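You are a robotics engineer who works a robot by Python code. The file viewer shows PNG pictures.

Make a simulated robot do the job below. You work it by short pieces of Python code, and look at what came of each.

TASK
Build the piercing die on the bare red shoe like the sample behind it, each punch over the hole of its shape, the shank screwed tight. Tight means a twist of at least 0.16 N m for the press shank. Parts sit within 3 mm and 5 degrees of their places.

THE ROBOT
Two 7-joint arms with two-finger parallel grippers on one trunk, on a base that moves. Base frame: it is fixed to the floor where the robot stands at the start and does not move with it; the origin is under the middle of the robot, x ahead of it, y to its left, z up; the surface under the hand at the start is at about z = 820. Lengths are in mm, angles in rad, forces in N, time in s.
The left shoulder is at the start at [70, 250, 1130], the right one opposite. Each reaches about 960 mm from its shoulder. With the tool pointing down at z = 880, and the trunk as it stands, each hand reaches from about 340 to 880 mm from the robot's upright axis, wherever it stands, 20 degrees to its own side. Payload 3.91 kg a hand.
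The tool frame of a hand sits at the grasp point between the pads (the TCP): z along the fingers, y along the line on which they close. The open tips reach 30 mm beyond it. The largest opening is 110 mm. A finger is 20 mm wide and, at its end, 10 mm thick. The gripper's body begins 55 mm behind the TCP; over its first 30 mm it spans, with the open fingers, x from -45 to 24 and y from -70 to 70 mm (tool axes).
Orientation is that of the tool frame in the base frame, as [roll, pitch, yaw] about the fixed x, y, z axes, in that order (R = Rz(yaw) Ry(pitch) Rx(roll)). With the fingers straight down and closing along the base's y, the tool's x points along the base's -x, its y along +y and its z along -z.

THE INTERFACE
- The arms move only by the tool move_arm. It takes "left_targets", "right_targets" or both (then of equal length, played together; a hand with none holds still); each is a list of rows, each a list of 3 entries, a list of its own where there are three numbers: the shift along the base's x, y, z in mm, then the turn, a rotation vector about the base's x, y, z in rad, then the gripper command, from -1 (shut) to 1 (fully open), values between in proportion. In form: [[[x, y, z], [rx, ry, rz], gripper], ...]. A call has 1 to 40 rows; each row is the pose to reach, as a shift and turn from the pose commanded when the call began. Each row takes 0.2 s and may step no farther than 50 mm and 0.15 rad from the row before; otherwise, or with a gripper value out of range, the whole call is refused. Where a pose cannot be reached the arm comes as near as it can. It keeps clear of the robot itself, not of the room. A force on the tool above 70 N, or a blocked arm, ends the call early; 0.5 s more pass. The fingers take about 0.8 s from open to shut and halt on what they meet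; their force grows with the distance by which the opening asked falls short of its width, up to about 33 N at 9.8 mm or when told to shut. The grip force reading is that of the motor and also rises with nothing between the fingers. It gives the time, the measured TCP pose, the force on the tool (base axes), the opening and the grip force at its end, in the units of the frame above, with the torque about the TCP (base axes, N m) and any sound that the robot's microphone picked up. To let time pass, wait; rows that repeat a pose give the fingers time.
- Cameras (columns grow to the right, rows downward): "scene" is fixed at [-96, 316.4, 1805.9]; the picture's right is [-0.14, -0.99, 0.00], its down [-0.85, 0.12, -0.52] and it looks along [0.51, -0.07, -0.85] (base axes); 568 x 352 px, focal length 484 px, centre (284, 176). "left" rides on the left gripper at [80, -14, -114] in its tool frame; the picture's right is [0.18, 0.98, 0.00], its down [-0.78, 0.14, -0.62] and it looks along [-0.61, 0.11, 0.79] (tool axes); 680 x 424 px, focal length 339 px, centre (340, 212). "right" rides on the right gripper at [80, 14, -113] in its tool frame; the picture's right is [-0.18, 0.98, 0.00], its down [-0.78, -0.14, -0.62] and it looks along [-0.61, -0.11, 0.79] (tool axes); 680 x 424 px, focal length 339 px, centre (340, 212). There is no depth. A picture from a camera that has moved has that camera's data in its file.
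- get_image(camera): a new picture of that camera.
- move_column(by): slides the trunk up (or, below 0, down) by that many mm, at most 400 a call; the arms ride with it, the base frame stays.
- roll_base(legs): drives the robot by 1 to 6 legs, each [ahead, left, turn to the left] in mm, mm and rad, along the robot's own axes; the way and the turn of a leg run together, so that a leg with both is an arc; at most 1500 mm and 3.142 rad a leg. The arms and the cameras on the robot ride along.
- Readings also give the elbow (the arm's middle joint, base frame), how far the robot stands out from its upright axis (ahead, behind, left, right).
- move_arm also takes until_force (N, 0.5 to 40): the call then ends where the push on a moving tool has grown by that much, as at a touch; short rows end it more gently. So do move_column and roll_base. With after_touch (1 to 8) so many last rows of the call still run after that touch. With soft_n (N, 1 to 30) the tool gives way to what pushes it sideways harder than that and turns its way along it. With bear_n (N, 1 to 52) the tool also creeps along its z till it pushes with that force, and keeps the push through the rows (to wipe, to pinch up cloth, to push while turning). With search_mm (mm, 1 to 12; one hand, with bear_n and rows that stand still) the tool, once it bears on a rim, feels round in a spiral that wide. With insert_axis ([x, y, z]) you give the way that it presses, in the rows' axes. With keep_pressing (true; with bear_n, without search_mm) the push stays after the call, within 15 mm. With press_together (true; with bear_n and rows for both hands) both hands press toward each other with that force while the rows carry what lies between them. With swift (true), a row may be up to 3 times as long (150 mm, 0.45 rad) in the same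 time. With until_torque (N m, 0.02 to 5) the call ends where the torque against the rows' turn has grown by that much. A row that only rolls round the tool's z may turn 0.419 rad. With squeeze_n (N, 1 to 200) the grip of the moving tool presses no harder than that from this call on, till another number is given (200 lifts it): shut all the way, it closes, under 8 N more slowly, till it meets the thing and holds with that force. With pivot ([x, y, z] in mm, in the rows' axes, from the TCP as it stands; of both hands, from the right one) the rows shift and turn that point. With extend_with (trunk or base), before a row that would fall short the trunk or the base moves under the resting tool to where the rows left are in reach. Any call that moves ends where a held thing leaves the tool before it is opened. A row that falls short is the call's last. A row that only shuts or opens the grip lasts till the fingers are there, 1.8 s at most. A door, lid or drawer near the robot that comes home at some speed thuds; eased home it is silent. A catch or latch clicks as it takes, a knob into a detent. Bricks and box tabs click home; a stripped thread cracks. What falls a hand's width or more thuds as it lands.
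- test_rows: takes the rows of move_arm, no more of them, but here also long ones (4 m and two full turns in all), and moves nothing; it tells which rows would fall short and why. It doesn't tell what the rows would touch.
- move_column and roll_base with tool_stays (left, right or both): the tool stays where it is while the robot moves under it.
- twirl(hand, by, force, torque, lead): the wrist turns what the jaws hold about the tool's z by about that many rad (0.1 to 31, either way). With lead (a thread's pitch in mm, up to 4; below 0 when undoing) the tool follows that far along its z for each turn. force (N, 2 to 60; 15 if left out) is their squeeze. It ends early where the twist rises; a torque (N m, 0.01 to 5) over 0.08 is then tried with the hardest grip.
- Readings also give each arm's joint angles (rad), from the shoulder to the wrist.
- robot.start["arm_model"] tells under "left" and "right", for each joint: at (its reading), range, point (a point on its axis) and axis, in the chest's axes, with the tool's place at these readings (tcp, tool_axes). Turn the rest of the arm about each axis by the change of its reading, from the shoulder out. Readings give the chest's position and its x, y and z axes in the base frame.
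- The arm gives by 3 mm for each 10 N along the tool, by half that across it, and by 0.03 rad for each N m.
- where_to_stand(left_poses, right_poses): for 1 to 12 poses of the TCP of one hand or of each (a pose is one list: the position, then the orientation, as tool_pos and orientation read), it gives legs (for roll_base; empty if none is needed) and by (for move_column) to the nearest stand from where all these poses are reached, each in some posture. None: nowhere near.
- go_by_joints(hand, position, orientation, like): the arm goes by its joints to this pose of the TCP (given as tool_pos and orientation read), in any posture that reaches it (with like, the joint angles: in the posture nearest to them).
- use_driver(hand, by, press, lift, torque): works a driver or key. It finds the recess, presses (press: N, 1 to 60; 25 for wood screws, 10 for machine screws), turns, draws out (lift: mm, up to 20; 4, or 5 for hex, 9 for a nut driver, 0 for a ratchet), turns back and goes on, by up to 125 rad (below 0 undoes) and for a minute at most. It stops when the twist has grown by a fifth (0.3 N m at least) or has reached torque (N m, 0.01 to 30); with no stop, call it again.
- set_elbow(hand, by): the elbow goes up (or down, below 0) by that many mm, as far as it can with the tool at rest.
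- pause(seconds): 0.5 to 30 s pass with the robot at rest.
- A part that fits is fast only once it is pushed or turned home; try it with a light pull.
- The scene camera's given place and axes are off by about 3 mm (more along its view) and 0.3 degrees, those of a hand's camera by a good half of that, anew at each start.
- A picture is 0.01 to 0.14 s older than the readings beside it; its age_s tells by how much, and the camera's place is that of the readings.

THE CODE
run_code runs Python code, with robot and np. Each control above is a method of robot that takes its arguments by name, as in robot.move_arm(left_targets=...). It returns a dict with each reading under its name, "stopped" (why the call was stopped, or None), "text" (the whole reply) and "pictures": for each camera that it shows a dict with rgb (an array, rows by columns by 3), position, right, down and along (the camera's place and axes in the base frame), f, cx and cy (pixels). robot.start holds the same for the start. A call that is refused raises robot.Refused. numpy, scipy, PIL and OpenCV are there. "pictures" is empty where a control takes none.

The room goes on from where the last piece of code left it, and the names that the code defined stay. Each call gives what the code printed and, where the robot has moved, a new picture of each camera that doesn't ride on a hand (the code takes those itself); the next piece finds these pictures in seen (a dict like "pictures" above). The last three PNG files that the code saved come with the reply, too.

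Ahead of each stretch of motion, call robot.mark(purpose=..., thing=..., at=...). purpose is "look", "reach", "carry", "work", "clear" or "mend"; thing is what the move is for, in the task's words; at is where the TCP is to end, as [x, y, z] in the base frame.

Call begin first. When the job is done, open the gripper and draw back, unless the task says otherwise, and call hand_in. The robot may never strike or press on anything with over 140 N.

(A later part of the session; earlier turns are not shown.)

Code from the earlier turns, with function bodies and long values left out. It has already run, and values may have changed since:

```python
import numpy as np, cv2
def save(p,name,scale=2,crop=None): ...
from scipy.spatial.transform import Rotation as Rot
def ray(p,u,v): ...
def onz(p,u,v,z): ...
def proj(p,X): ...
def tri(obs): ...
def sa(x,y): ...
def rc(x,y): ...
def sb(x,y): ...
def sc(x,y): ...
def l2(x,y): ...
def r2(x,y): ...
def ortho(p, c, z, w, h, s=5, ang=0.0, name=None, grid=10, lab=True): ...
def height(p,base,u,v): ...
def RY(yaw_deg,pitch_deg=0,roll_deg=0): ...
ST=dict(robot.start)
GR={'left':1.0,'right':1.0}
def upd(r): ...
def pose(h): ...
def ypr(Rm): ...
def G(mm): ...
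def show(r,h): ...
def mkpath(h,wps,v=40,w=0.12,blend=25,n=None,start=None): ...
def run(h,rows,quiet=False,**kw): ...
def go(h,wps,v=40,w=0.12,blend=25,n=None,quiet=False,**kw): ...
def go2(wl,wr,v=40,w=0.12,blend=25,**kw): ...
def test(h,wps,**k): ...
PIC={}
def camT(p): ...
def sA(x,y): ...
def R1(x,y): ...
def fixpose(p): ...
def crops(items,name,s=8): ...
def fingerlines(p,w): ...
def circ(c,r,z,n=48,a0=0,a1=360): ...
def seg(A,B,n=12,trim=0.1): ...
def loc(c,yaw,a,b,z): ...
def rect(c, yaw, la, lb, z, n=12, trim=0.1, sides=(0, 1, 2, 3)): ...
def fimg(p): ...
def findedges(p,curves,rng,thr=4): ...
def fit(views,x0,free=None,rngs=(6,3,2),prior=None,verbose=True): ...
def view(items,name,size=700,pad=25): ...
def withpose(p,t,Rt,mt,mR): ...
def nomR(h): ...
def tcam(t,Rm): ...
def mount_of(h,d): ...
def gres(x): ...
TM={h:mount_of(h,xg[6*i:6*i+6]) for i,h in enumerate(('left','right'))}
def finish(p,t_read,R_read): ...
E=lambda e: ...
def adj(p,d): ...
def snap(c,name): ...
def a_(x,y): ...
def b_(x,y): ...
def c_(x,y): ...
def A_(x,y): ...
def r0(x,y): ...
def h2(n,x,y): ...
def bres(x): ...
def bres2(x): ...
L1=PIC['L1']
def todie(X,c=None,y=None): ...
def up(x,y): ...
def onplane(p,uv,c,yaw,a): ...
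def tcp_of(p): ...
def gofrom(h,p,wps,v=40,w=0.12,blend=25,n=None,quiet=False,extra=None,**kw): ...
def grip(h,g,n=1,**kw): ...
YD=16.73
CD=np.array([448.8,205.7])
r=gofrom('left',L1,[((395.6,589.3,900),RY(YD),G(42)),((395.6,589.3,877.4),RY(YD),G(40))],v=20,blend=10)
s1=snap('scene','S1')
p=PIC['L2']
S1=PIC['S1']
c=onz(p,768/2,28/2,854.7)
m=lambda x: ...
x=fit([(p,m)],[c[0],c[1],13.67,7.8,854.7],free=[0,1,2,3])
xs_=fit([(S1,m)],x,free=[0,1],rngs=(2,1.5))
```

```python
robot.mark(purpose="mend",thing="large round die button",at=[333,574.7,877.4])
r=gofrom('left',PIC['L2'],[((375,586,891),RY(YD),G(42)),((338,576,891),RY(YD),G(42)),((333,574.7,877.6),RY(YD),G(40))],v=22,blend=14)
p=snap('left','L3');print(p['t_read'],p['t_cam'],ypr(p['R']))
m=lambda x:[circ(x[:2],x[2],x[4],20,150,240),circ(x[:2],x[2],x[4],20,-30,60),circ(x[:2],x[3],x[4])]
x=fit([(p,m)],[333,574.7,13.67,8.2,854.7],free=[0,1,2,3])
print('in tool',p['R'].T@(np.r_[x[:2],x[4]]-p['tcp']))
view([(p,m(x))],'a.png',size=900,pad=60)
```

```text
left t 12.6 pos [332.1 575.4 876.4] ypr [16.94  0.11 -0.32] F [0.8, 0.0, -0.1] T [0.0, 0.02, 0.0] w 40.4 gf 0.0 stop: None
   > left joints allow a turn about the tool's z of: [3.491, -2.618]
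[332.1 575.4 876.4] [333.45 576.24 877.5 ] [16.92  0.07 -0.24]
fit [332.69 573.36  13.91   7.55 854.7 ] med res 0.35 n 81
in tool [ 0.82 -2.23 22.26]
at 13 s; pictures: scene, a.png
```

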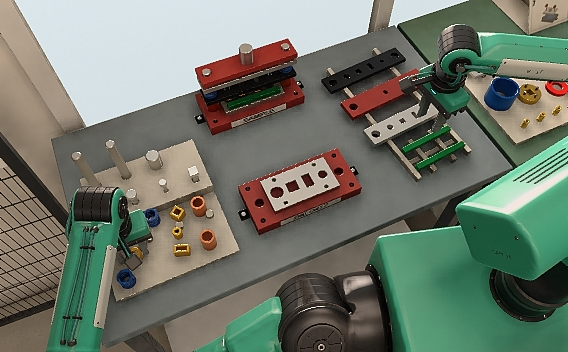

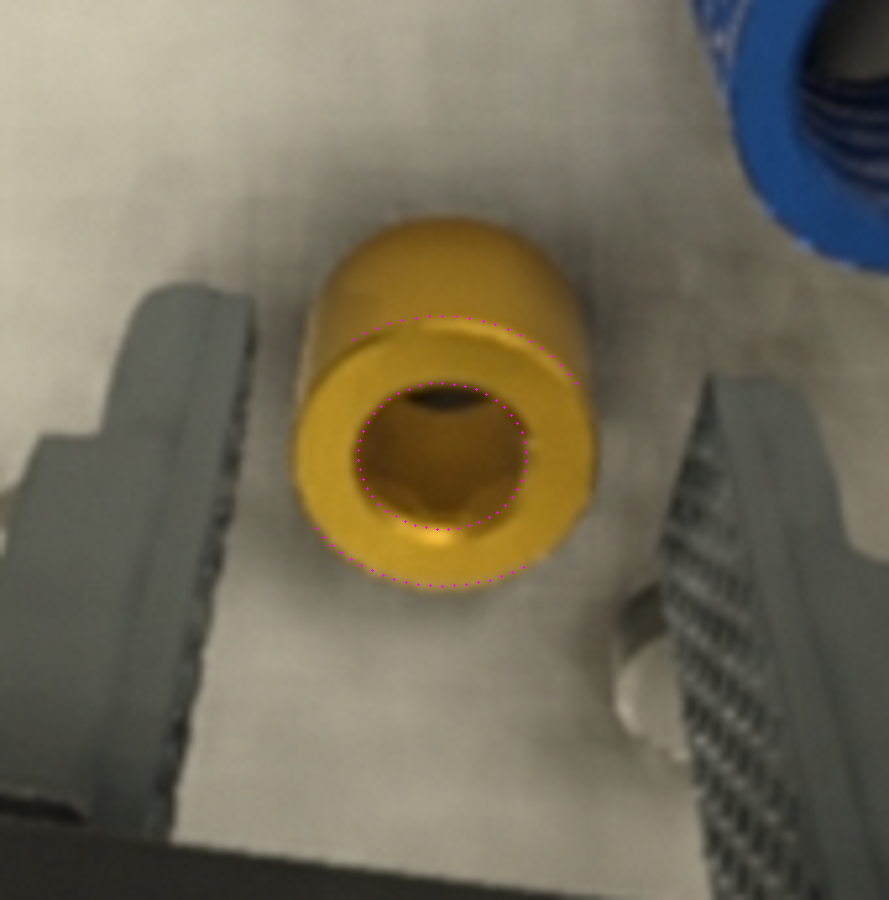

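```python
def D_(a,b,z): return loc(CD,YD,a,b,z)
d=loc((0,0),YD,-0.5,-2.0,0)
r=run('left',[[d.tolist(),[0,0,0],G(36)],[d.tolist(),[0,0,0],-1]])
p=snap('left','L4')
x=fit([(p,m)],np.r_[(p['tcp']+p['R']@[0,0,22.3])[:2],13.8,7.8,854.7],free=[0,1,2,3])
print('in tool',p['R'].T@(np.r_[x[:2],x[4]]-p['tcp']))
if 22<ST['left_grip_width']<30:
    t=pose('left')[0];tg=D_(0,57,927)
    robot.mark(purpose="carry",thing="large round die button",at=D_(0,57,895).tolist())
    r=go('left',[(t+[0,0,62],RY(YD),-1),(tg+[0,0,16],RY(YD),-1),(tg,RY(YD),-1)],blend=35)
    p=snap('left','L5');print(p['t_read'],p['t_cam'],ypr(p['R']));save(p,'l.png',2)
```

```text
left t 13.3 pos [330.9 573.3 876.4] ypr [16.88  0.34  0.21] F [0.3, 0.4, 1.0] T [0.01, 0.01, -0.03] w 26.8 gf 33.1 stop: None
   > left joints allow a turn about the tool's z of: [3.491, -2.618]
fit [331.48 573.95  13.81   7.96 854.7 ] med res 0.25 n 85
in tool [ 0.37 -0.12 21.36]
left t 17.1 pos [433.9 262.1 928.6] ypr [16.42  0.11 -0.32] F [-0.5, -0.5, -1.3] T [0.04, -0.02, 0.01] w 26.8 gf 32.9 stop: None
   > left joints allow a turn about the tool's z of: [4.363, -1.571]
[433.9 262.1 928.6] [433.73 261.91 929.06] [16.38  0.03 -0.32]
at 17 s; pictures: scene, l.png
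```

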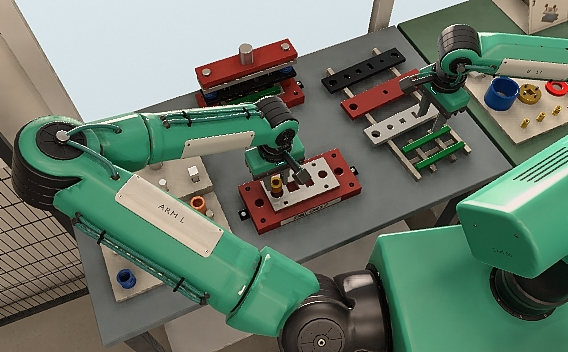

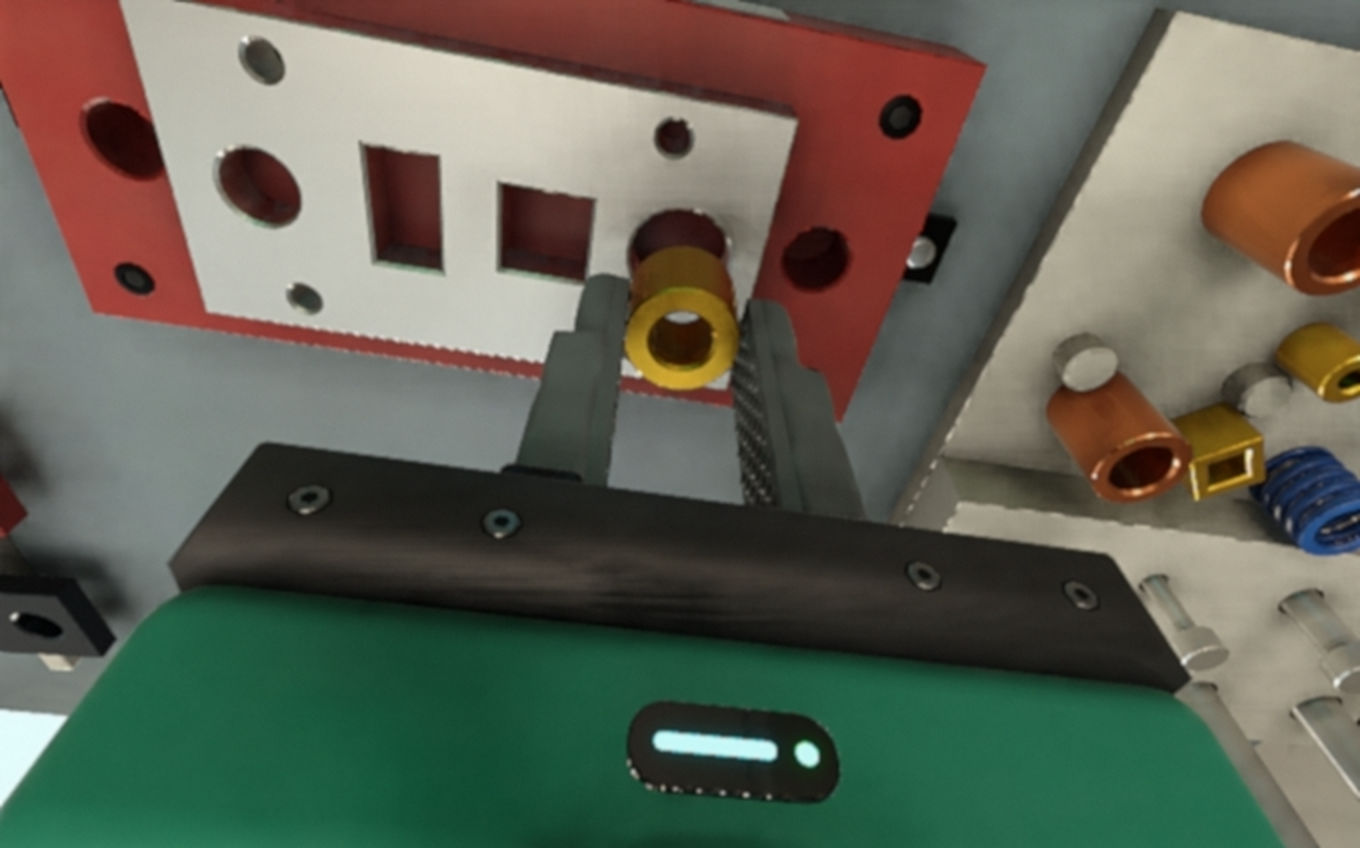

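```python
def boxpts(x0,x1,y0,y1,z0,z1): return np.array([[x,y,z] for x in (x0,x1) for y in (y0,y1) for z in (z0,z1)],float)
def setmask(p,toolboxes=(),world=(),fingers=True,grow=3):
    M=np.zeros(p['rgb'].shape[:2],np.uint8);c=tcam(*TM[p['cam']]);w=p['w']/2
    B=list(toolboxes)+[boxpts(-30,24,-72,72,-75,-55)]
    if fingers:
        for sg in (-1,1): B+=[boxpts(-10,10,sg*w,sg*(w+11),-56,30),boxpts(-11,11,sg*w,sg*(w+19),-56,5)]
    for b in B: cv2.fillConvexPoly(M,cv2.convexHull(np.round(proj(c,b)).astype(np.int32)),1)
    for b in world: cv2.fillConvexPoly(M,cv2.convexHull(np.round(proj(p,b)).astype(np.int32)),1)
    M[300:]=1
    p['mask']=cv2.dilate(M,np.ones((2*grow+1,2*grow+1),np.uint8))>0
_fe=findedges
def findedges(p,curves,rng,thr=4):
    Q,N,ok=_fe(p,curves,rng,thr)
    if p.get('mask') is not None:
        H,W=p['mask'].shape;ok=ok&~p['mask'][np.clip(Q[:,1].astype(int),0,H-1),np.clip(Q[:,0].astype(int),0,W-1)]
    return Q,N,ok
def nomask(p): q=dict(p);q['mask']=None;return q
ZS,ZD=849.5,863.5
DM=dict(pa=80,pb=160,sq=26,ra=36,rb=20,rs=10.5,rB=14.5,rp=5,rP=9.5,rbolt=5.5,sa=120,sb=260,b1=57,b2=19,pina=32,pinb=50,zd=ZD)
def diecurves(d=None,skip=()):
    d=d or DM;z=d['zd'];C=rect(CD,YD,d['pa'],d['pb'],z,24,0.04)+rect(CD,YD,d['sa'],d['sb'],ZS,24,0.04,sides=(1,2,3))
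    if 'sq' not in skip: C+=rect(D_(0,d['b2'],0),YD,d['sq'],d['sq'],z,8,0.15)
    if 'rect' not in skip: C+=rect(D_(0,-d['b2'],0),YD,d['ra'],d['rb'],z,8,0.15)
    if 'small' not in skip: C+=[circ(D_(0,-d['b1'],0),d['rs'],z,30)]
    if 'big' not in skip: C+=[circ(D_(0,d['b1'],0),d['rB'],z,36)]
    if 'pins' not in skip: C+=[circ(D_(a*d['pina'],b*d['pinb'],0),d['rp'],z,16) for a in (-1,1) for b in (-1,1)]
    for b,n in ((1,'PL'),(-1,'PR')):
        if n not in skip: C+=[circ(D_(0,b*100,0),d['rP'],ZS,28)]
    C+=[circ(D_(a*44,b*110,0),d['rbolt'],ZS+0.5,16) for a in (-1,1) for b in (-1,1)]
    return C
def camprior(x): return np.r_[x[:3]/1.0,x[3:6]/np.radians(0.15)]*0.6
def adjT(p,d):
    # small correction applied about the TCP
    c,Rc=camT(p);t=tcp_of(p)[0];dR=Rot.from_rotvec(d[3:6]).as_matrix()
    return adj(p,np.r_[t+d[:3]+dR@(c-t)-c,d[3:6]])
p=PIC['L5'];setmask(p,[boxpts(-14,14,-14,14,21,46)])
kk=list(DM)
mm=lambda x:diecurves(dict(zip(kk,x[6:])))
x0=np.r_[np.zeros(6),[DM[k] for k in kk]]
x=fit([(lambda x:adjT(p,x),mm)],x0,prior=lambda x:np.r_[camprior(x),(x[6:]-x0[6:])*0.05,(x[-1]-ZD)*3],rngs=(6,4,3,2),verbose=False)
print(x[:3],np.degrees(x[3:6]),dict(zip(kk,np.round(x[6:],2))))
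view([(adjT(p,x),mm(x))],'a.png',size=1700,pad=10)
```

```text
[-0.73  0.07  1.03] [-0.21  0.22 -0.02] {'pa': np.float64(83.67), 'pb': np.float64(159.94), 'sq': np.float64(26.04), 'ra': np.float64(33.19), 'rb': np.float64(20.2), 'rs': np.float64(10.44), 'rB': np.float64(14.43), 'rp': np.float64(5.04), 'rP': np.float64(10.49), 'rbolt': np.float64(5.61), 'sa': np.float64(120.2), 'sb': np.float64(255.42), 'b1': np.float64(56.54), 'b2': np.float64(19.06), 'pina': np.float64(31.97), 'pinb': np.float64(50.11), 'zd': np.float64(865.35)}
at 17 s; pictures: a.png
```

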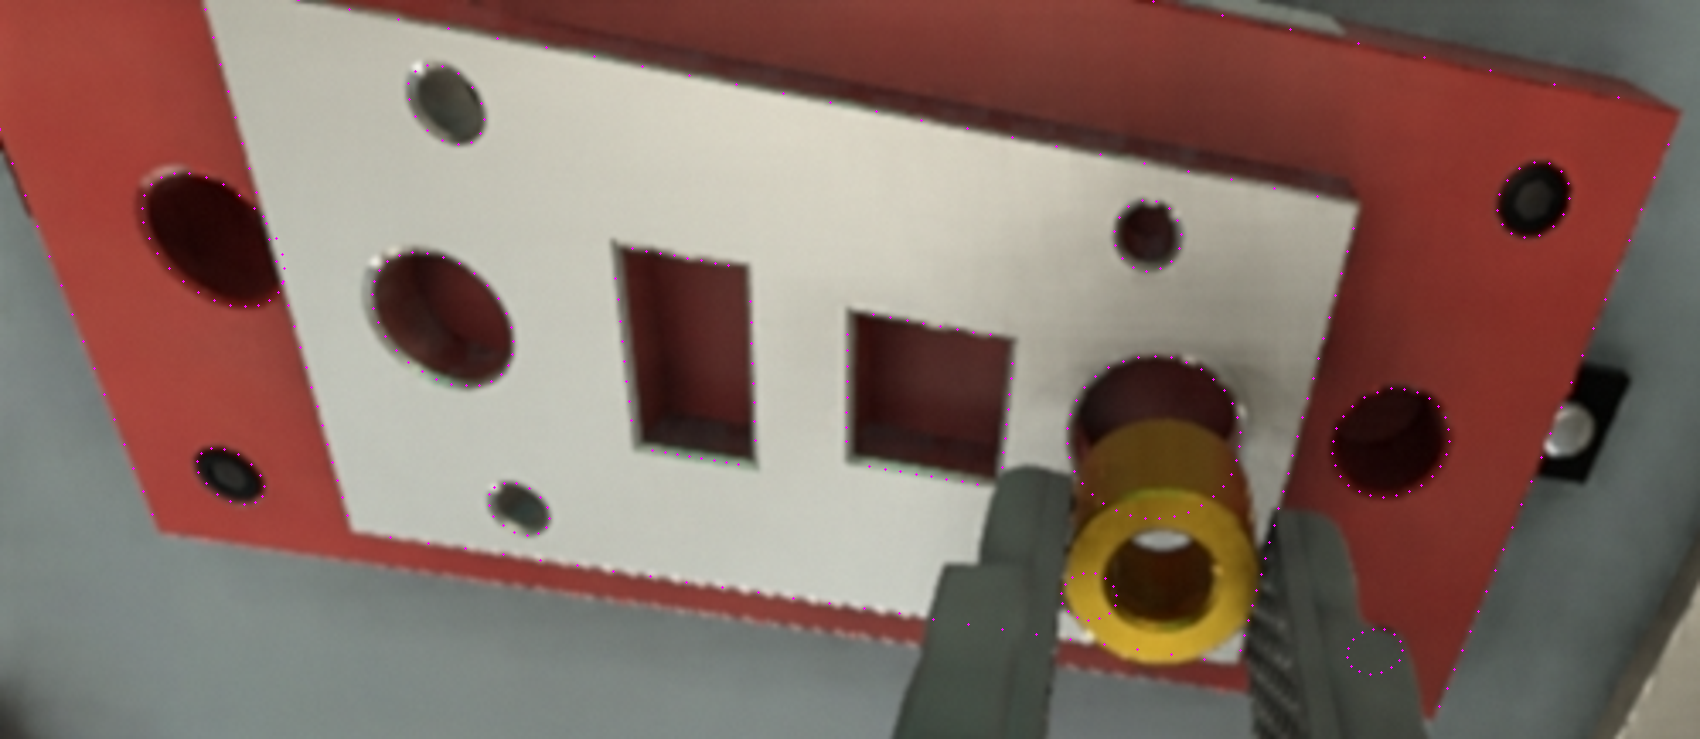

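```python
ZD=865.5
DM.update(pa=84,sq=26.1,ra=33.2,rb=20.2,rs=10.5,rB=14.5,rP=10.5,sb=255.6,zd=ZD,rbolt=5.6)
def locate(p,curves,name=None,rngs=(6,4,3,2),verbose=True):
    x=fit([(lambda x:adjT(p,x),lambda x:curves)],np.zeros(6),prior=camprior,rngs=rngs,verbose=False)
    q=adjT(p,x);t,Rt=tcp_of(q);q['tcp'],q['R']=t,Rt
    if verbose: print('loc d',x[:3],np.degrees(x[3:]),'tcp die',todie(t,CD,YD),'ypr',ypr(Rt))
    if name: view([(q,curves)],name,size=1500,pad=10)
    return q
def toolpic(p):
    q=dict(p);q.update(tcam(*TM[p['cam']]));q['mask']=None;fimg(p);q['_f']=p['_f'];return q
def heldround(p,ro,ri,z,x0=(0,0)):
    q=toolpic(p)
    m=lambda x:[circ(x[:2],x[2],z,20,-55,55),circ(x[:2],x[2],z,20,125,235)]+([circ(x[:2],x[3],z)] if ri else [])
    x=fit([(q,m)],[x0[0],x0[1],ro,ri or 0],free=[0,1,2,3] if ri else [0,1,2],rngs=(4,3,2))
    return x,(q,m(x))
def aim(pt_tool,target,Rt): return np.array(target)-Rt@np.array(pt_tool)
q=locate(PIC['L5'],diecurves())
x,vw=heldround(q,13.7,7.9,21.4)
bot=np.array([x[0],x[1],21.4+23.5])
tg=aim(bot,D_(0,57,ZD+3),RY(YD));print(tg-q['tcp'])
r=gofrom('left',q,[(tg,RY(YD),-1)],v=10)
p=snap('left','L6');print(p['t_read'],p['t_cam'],ypr(p['R']))
setmask(p,[boxpts(-14,14,-14,14,21,46)]);q=locate(p,diecurves())
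x,vw=heldround(q,13.7,7.9,21.4)
print('bottom in die',todie(q['tcp']+q['R']@bot,CD,YD))
view([vw,(q,[circ(D_(0,57,0),14.5,ZD),circ((q['tcp']+q['R']@bot),13.5,(q['tcp']+q['R']@bot)[2])])],'a.png')
```

```text
loc d [-0.91 -0.07  1.29] [-0.12  0.13 -0.02] tcp die [  0.97  58.43 930.12] ypr [16.37 -0.12 -0.4 ]
fit [-0.26  0.04 13.53  8.14] med res 0.16 n 85
[ -0.75  -1.76 -16.72]
left t 18.2 pos [433.8 259.4 909.5] ypr [16.94  0.17  0.26] F [-0.8, -0.1, -0.5] T [0.01, -0.02, 0.01] w 26.8 gf 33.4 stop: None
   > left joints allow a turn about the tool's z of: [4.363, -1.571]
[433.8 259.4 909.5] [434.32 259.08 910.36] [16.91  0.16  0.26]
loc d [-0.79 -0.01  1.46] [-0.16  0.07 -0.03] tcp die [  0.54  55.74 911.39] ypr [16.88  0.05  0.13]
fit [-0.17 -0.04 13.52  8.18] med res 0.16 n 87
bottom in die [  0.83  55.88 866.49]
at 18 s; pictures: scene, a.png
```

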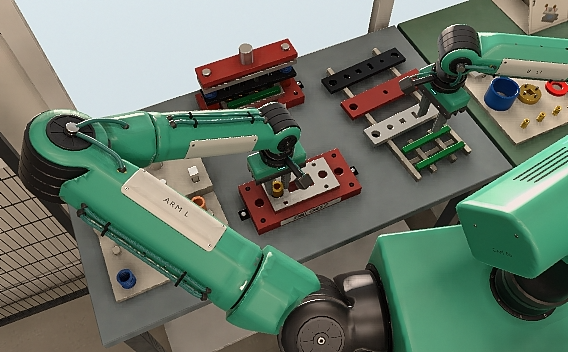

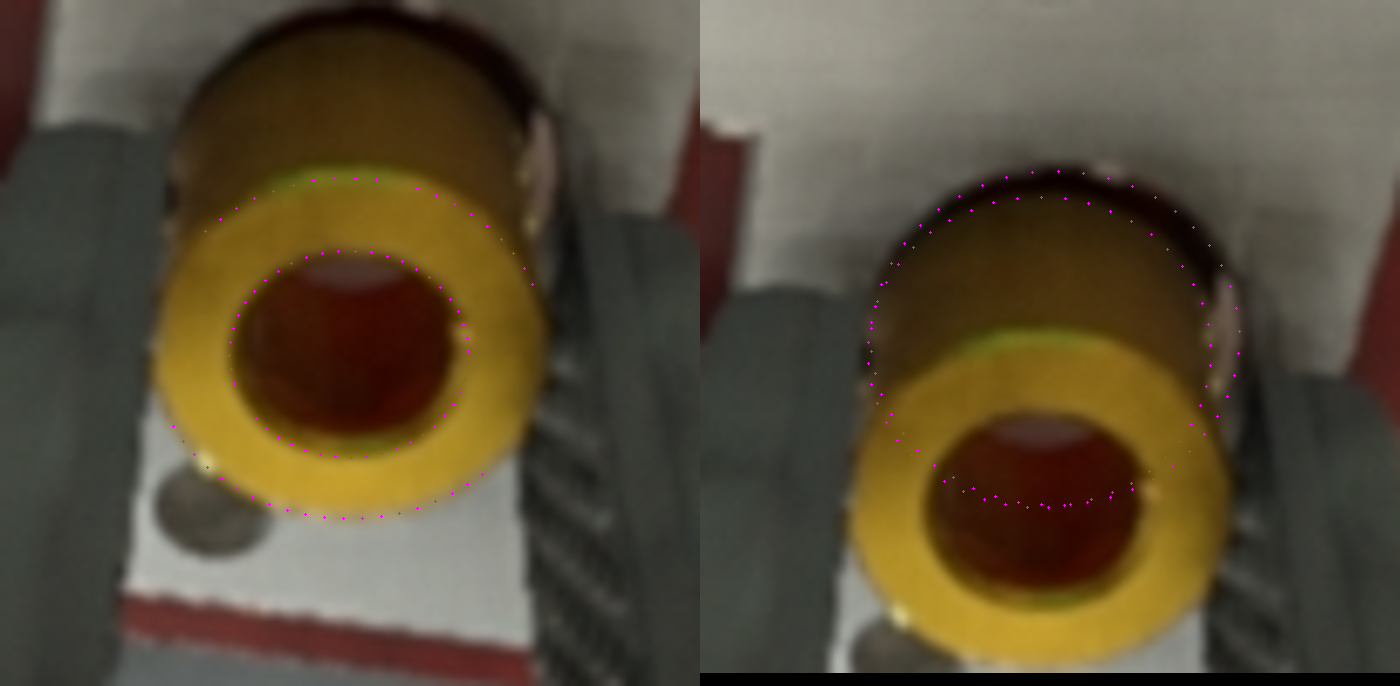

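```python
def down(h,lat,dz,step=2.0,rv=(0,0,0),g=None,**kw):
    n=int(np.ceil(dz/step));g=GR[h] if g is None else g
    rows=[[[float(lat[0]),float(lat[1]),-float(min(dz,step*(i+1)))],[float(a) for a in rv],g] for i in range(n)]
    return run(h,rows,**kw)
lat=loc((0,0),YD,-0.7,0.9,0)
r=run('left',[[[lat[0],lat[1],0],[0,0,0],-1]]+[[[lat[0],lat[1],-z],[0,0,0],-1] for z in (1.5,3,5,7,9,11,13,14.5,16,17,18,19)],until_force=6)
p=snap('left','L7');setmask(p,[boxpts(-14,14,-14,14,21,46)]);q=locate(p,diecurves(skip=('big',)))
x,vw=heldround(q,13.7,7.9,21.4)
print('bottom in die',todie(q['tcp']+q['R']@bot,CD,YD));save(p,'l.png',2)
```

```text
left t 21.0 pos [432.4 260.5 896.4] ypr [16.94  0.23  0.03] F [-0.6, -0.3, 0.5] T [-0.08, -0.04, -0.01] w 26.8 gf 32.9 stop: stopped in row 11 (left hand): the force on the tool changed by as much as was asked; the commanded pose now lies on the row's line, as far along as the tool got
   > left joints allow a turn about the tool's z of: [4.363, -1.571]
   > stopped in row 11 (left hand): the force on the tool changed by as much as was asked; the commanded pose now lies on the row's line, as far along as the tool got
loc d [-1.44 -0.11  1.23] [-0.07  0.   -0.04] tcp die [ -1.24  57.12 897.57] ypr [16.87  0.14  0.01]
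fit [-0.19  0.01 13.43  8.12] med res 0.20 n 86
bottom in die [ -0.87  57.17 852.67]
at 21 s; pictures: scene, l.png
```

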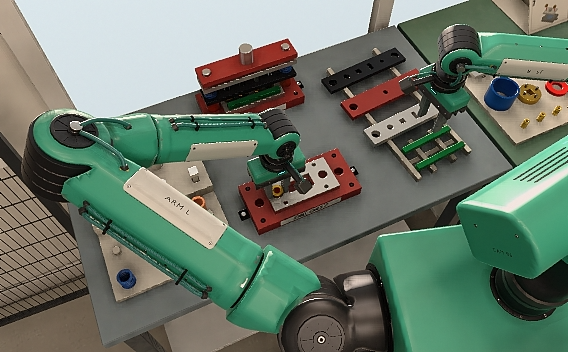

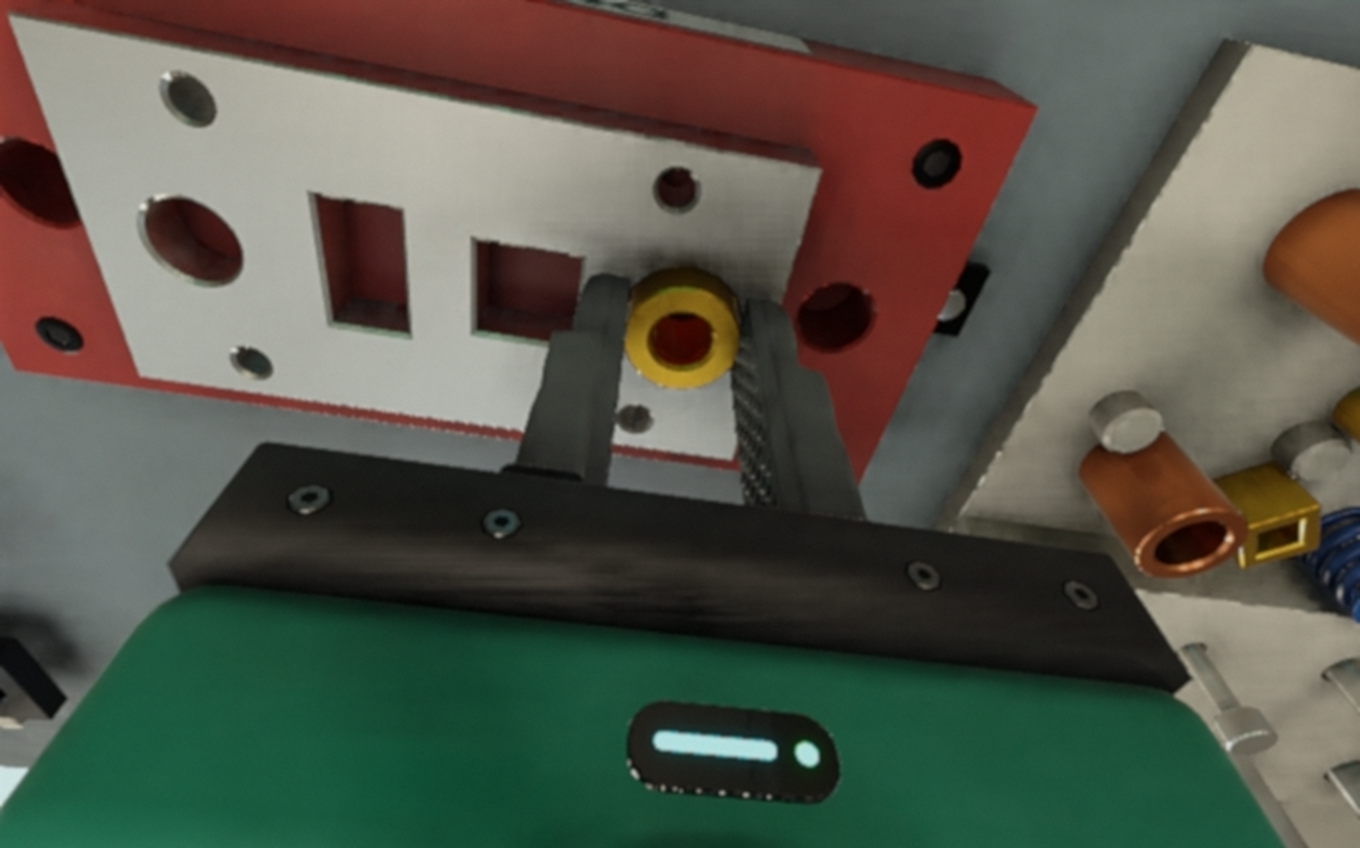

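```python
robot.mark(purpose="clear",thing="large round die button",at=pose('left')[0].tolist())
r=grip('left',G(35))
p=snap('left','L8');setmask(p,[boxpts(-14,14,-14,14,21,30)]);q=locate(p,diecurves(skip=('big',)))
m=lambda x:[circ(D_(x[0],x[1],0),x[2],x[4],20,YD-55,YD+55),circ(D_(x[0],x[1],0),x[2],x[4],20,YD+125,YD+235),circ(D_(x[0],x[1],0),x[3],x[4])]
x=fit([(nomask(q),m)],[0,57,13.5,8.1,874],free=[1,2,3,4])
view([(q,m(x))],'a.png',size=900,pad=40)
```

```text
left t 21.6 pos [432.2 260.2 896.5] ypr [16.94  0.11  0.03] F [-0.2, -0.1, 0.5] T [-0.02, -0.02, 0.03] w 34.7 gf 0.0 stop: None
   > left joints allow a turn about the tool's z of: [4.363, -1.571]
loc d [-1.28 -0.15  1.19] [-0.09  0.03 -0.08] tcp die [ -1.38  56.82 897.62] ypr [16.84  0.03 -0.02]
fit [  0.    57.11  13.62   8.19 872.95] med res 0.28 n 88
at 22 s; pictures: scene, a.png
```

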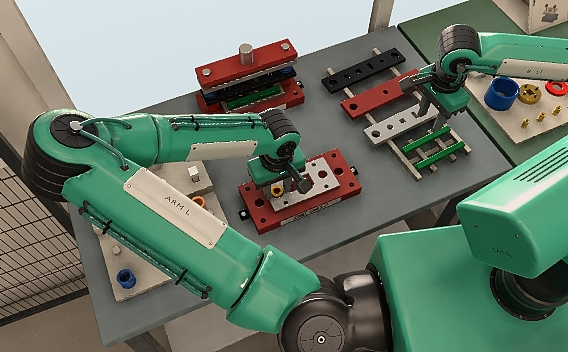

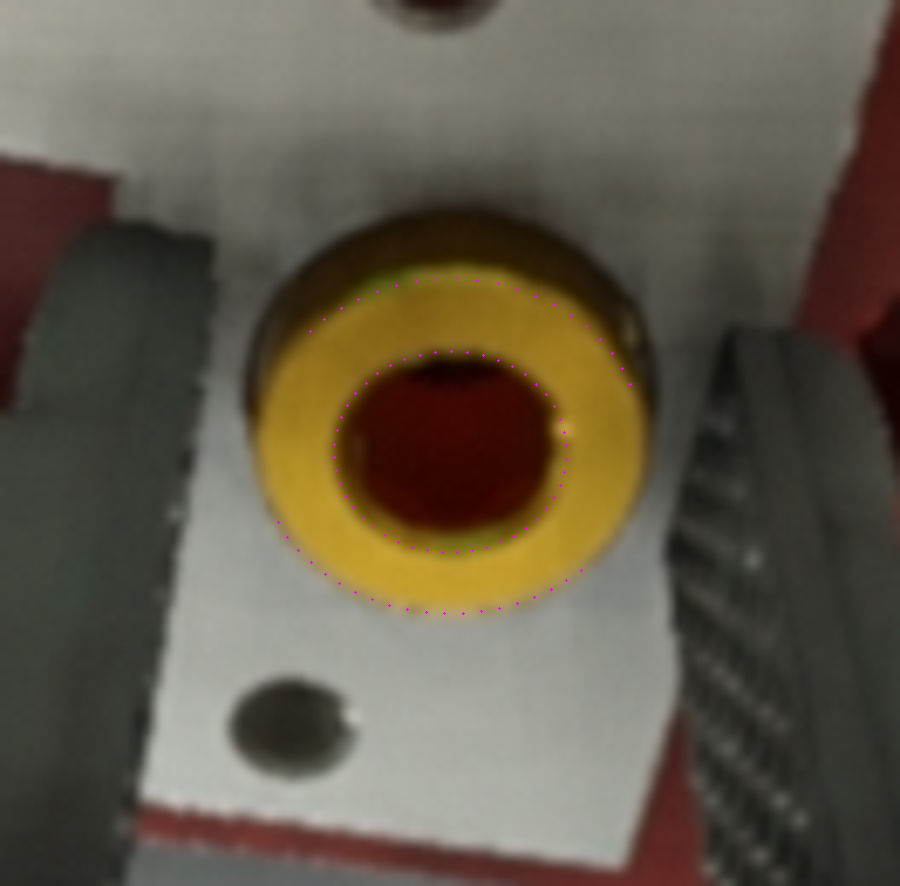

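```python
u=np.array([-0.5,0.09,0.86]);TM['left']=(TM['left'][0]-1.4*u,TM['left'][1])
ZS,ZD=850.,866.;DM['zd']=ZD;ZB=855.7
def recam(p):
    t,Rt=p['tcp'],p['R'];p.update(withpose(p,t,Rt,*TM[p['cam']]));return p
for n in ('L0','L1','L2','L3','L4','L5','L6','L7','L8'): recam(PIC[n])
for n in ('L5','L6','L7','L8'): locate(PIC[n],diecurves(skip=('big',) if n>'L6' else ()))
S1=PIC['S1']
msq=lambda x:rect(x[:2],x[2],x[3],x[3],ZB,10)+rect(x[:2],x[2],x[4],x[4],ZB,8,0.15)
p=nomask(PIC['L2']);K=[onz(p,a/2,b/2,ZB) for a,b in ((104,201),(177,146),(271,245),(199,289))];print(K)
e=K[2]-K[1];y0=np.degrees(np.arctan2(e[1],e[0]));print(y0,np.linalg.norm(e))
c=np.mean(K,0)
xsq=fit([(p,msq)],[c[0],c[1],y0,24,14],rngs=(4,3,2))
xsq1=fit([(nomask(PIC['L1']),msq)],xsq,rngs=(4,3,2));xsq0=fit([(nomask(PIC['L0']),msq)],xsq,rngs=(4,3,2))
mre=lambda x:rect(x[:2],x[2],x[3],x[4],ZB,10)+rect(x[:2],x[2],x[3]-10,x[4]-10,ZB,8,0.15)
c=onz(S1,*c_(780,826)[1:],ZB)
xre=fit([(S1,mre)],[c[0],c[1],85,32,18],rngs=(2,1.5,1.5))
view([(p,msq(xsq)),(S1,mre(xre))],'a.png',pad=12)
```

```text
loc d [-0.28  0.23  0.59] [-0.12  0.12 -0.02] tcp die [  1.66  58.54 929.42] ypr [16.36 -0.12 -0.4 ]
loc d [-0.16  0.32  0.75] [-0.16  0.06 -0.02] tcp die [  1.24  55.87 910.69] ypr [16.88  0.05  0.13]
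loc d [-0.81  0.22  0.53] [-0.07  0.   -0.04] tcp die [ -0.54  57.25 896.87] ypr [16.87  0.14  0.01]
loc d [-0.65  0.17  0.48] [-0.09  0.03 -0.07] tcp die [ -0.68  56.94 896.92] ypr [16.84  0.03 -0.02]
[array([422.22, 467.06, 855.7 ]), array([403.07, 480.08, 855.7 ]), array([416.45, 499.38, 855.7 ]), array([435.11, 486.16, 855.7 ])]
55.28365307088763 23.490477449093145
fit [418.98 483.23  55.49  23.41  14.  ] med res 0.13 n 72
fit [418.24 483.37  55.57  23.19  13.9 ] med res 0.12 n 72
fit [418.82 483.75  55.71  23.28  13.8 ] med res 0.09 n 72
fit [331.14 475.76  86.21  32.57  17.23] med res 0.20 n 66
at 22 s; pictures: a.png
```

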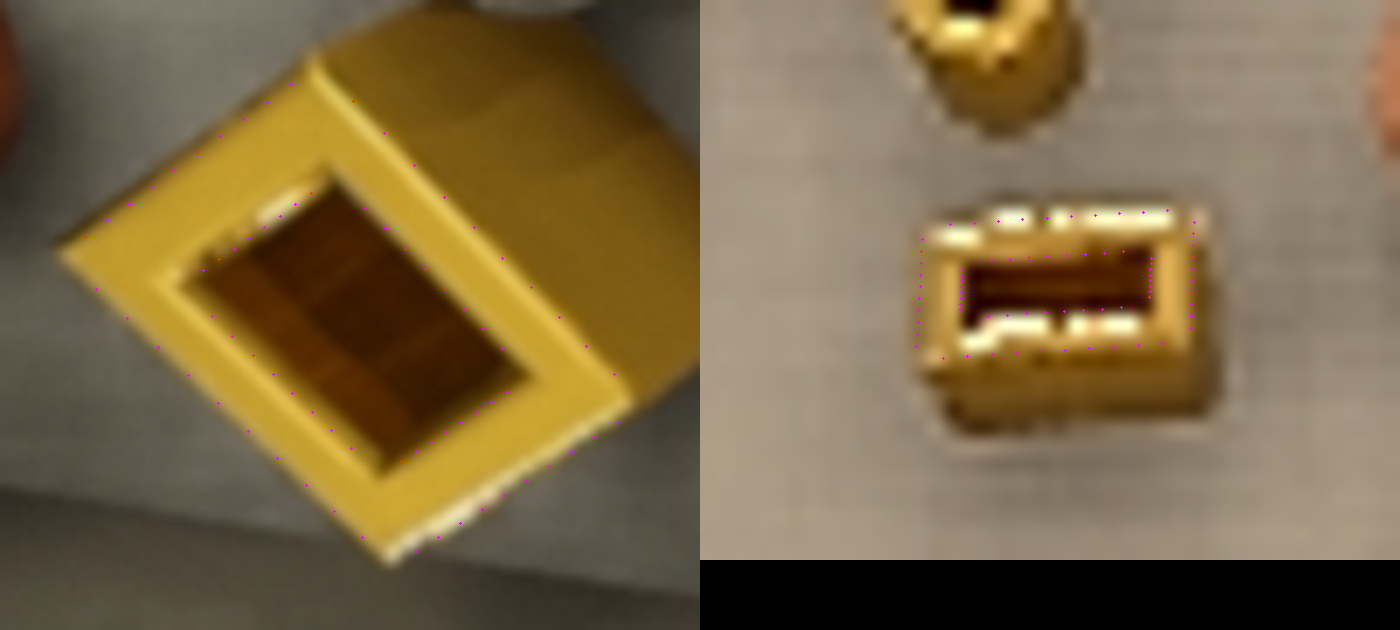

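```python
CMD={h:list(pose(h)) for h in ('left','right')}
def blendcmd(h,t,Rt,k):
    c,Rc=CMD[h];CMD[h]=[c+k*(t-c),(Rot.from_rotvec(k*(Rot.from_matrix(Rt)*Rot.from_matrix(Rc).inv()).as_rotvec())*Rot.from_matrix(Rc)).as_matrix()]
def run(h,rows,quiet=False,**kw):
    r=upd(robot.move_arm(**{h+'_targets':rows},**kw));GR[h]=rows[-1][2]
    c,Rc=CMD[h];CMD[h]=[c+rows[-1][0],Rot.from_rotvec(rows[-1][1]).as_matrix()@Rc]
    t,Rt=pose(h);err=t-CMD[h][0]
    if r['stopped'] or any(k in kw for k in ('bear_n','soft_n','search_mm','pivot')): CMD[h]=[t,Rt]
    else: blendcmd(h,t,Rt,0.25)
    if not quiet:
        t_,R_=pose(h)
        print(h,'t',r.get('t'),'pos',t_,'err',err,'ypr',ypr(R_),'F',r.get(h+'_wrist_force'),'T',r.get(h+'_torque'),'w',r.get(h+'_grip_width'),'gf',r.get(h+'_finger_force'))
        known=('t:','left_','right_','trunk travel','robot x','stands out','chest ','left joints allow','right joints allow')
        for l in r['text'].split('\n'):
            if l.strip() and not l.startswith(known): print('   >',l)
    return r
def go(h,wps,v=40,w=0.12,blend=25,n=None,quiet=False,**kw):
    return run(h,mkpath(h,wps,v,w,blend,n,start=CMD[h]),quiet,**kw)
def gorel(h,q,wps,v=12,k=0.5,extra=None,**kw):
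    """targets are in the frame of picture q; blend the seen pose with the commanded one"""
    t,Rt=tcp_of(q);tr,Rr=pose(h);c,Rc=CMD[h]
    st=t+k*(c-(tr+q['t_cam'])/2)
    Rs=(Rot.from_rotvec(k*(Rot.from_matrix(Rc)*Rot.from_matrix(Rr).inv()).as_rotvec())*Rot.from_matrix(Rt)).as_matrix()
    rows=mkpath(h,wps,v,0.1,8,None,start=(st,Rs))
    if extra: rows+=[[(np.array(rows[-1][0])+[0,0,-dz]).tolist(),rows[-1][1],rows[-1][2]] for dz in extra]
    return run(h,rows,**kw)
def intool(p,X): t,Rt=tcp_of(p);return Rt.T@(np.array(X)-t)
t=pose('left')[0]
robot.mark(purpose="reach",thing="square die button",at=[418.7,483.4,879])
r=go('left',[(t+[0,0,48],RY(YD),G(35)),((418.7,483.4,945),RY(-34.4),G(32)),((418.7,483.4,898),RY(-34.4),G(32))],blend=30)
p=snap('left','L9');setmask(p)
x=fit([(p,msq)],xsq,rngs=(5,3,2));print(intool(p,[x[0],x[1],ZB]))
view([(p,msq(x))],'a.png',size=900,pad=70)
```

```text
left t 25.0 pos [419.4 480.8 897.7] err [ 0.7 -2.6 -0.3] ypr [-34.24  -0.11   0.03] F [-0.4, -0.3, 0.4] T [-0.02, 0.01, -0.04] w 32.7 gf 0.0
fit [419.05 482.94  55.67  23.32  13.99] med res 0.14 n 72
[ 1.55  1.2  42.55]
at 25 s; pictures: scene, a.png
```

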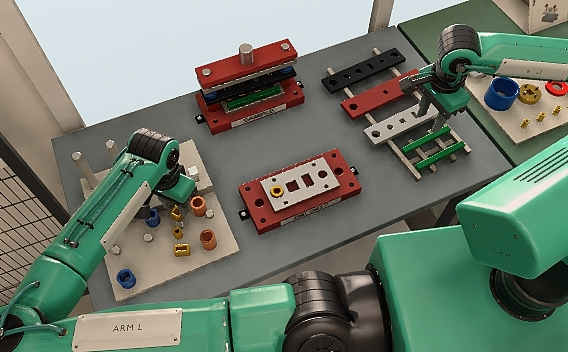

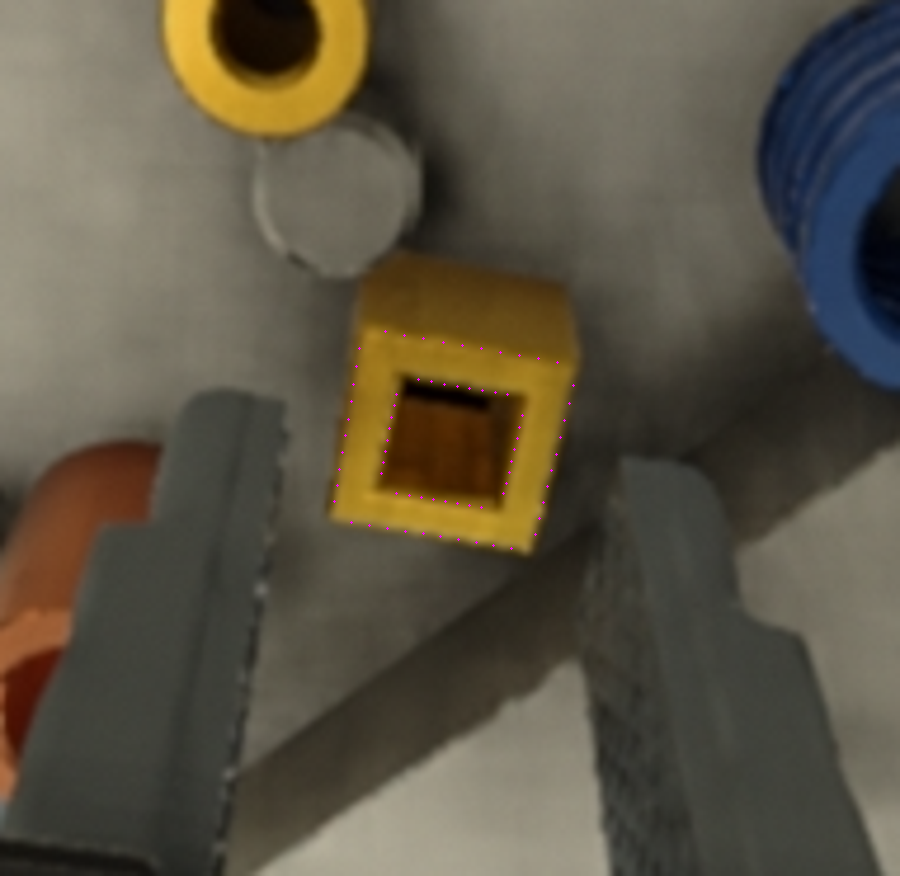

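```python
q=PIC['L9']
r=gorel('left',q,[((x[0]-0.5,x[1],ZB+23),RY(x[2]-90),G(31))],v=10)
p=snap('left','L10');setmask(p)
x=fit([(p,msq)],x,rngs=(5,3,2));e=intool(p,[x[0],x[1],ZB]);print(e)
assert abs(e[0])<3 and abs(e[1])<3 and abs(x[3]-23.3)<0.6
d=(p['R']@[0,e[1],0])*0.7
r=run('left',[[[d[0],d[1],0],[0,0,0],-1]])
p=snap('left','L11');zt=intool(p,[x[0],x[1],ZB])[2];print('top in tool',zt)
assert 20<ST['left_grip_width']<26
t=pose('left')[0];tg=D_(0,19,ZD+12+24+zt)
robot.mark(purpose="carry",thing="square die button",at=D_(0,19,897).tolist())
r=go('left',[(t+[0,0,66],RY(-34.4),-1),(tg+[0,0,24],RY(YD-90),-1),(tg,RY(YD-90),-1)],blend=30)
p=snap('left','L12');setmask(p,[boxpts(-14,14,-14,14,zt,zt+24)],world=[circ(D_(0,57,0),14,874),circ(D_(0,57,0),14,866)])
q=locate(p,diecurves(skip=('big',)),'a.png')
def heldrect(p,z,la,lb,ia,ib,x0=(0,0,0)):
    q=toolpic(p)
    m=lambda x:rect(x[:2],x[2],x[3],lb,z,10,0.15,sides=(0,2))+(rect(x[:2],x[2],x[4],x[5],z,8,0.15) if ia else [])
    x=fit([(q,m)],[*x0,la,ia or 0,ib or 0],free=[0,1,2,3,4,5] if ia else [0,2,3],rngs=(5,3,2))
    return x,(q,m(x))
xh,vw=heldrect(p,zt,23.3,23.3,14,14);view([vw],'b.png')
```

```text
left t 26.2 pos [417.1 484.  878.3] err [-1.02  0.19 -0.24] ypr [-34.64  -0.23  -0.15] F [0.2, 0.7, 1.0] T [-0.02, 0.01, 0.01] w 31.9 gf 0.0
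fit [418.43 483.27  55.36  23.39  14.11] med res 0.18 n 71
[-1.33  0.46 22.85]
left t 26.7 pos [416.7 483.4 878.2] err [-1.34 -0.72 -0.28] ypr [-34.64   0.06   0.15] F [0.2, 0.1, -0.2] T [0.01, 0.0, -0.02] w 23.0 gf 33.0
top in tool 22.811132942141743
left t 29.9 pos [442.9 222.1 924.1] err [-0.43 -1.8  -0.71] ypr [-73.2    0.23  -0.03] F [0.7, 0.6, -1.2] T [-0.01, 0.02, 0.0] w 23.0 gf 33.0
loc d [0.99 0.13 0.21] [ 0.06 -0.03  0.05] tcp die [  0.67  17.2  925.24] ypr [-73.11   0.08   0.05]
fit [-0.72  0.48  0.39 23.94 14.29 13.73] med res 0.23 n 52
at 30 s; pictures: scene, a.png, b.png
```

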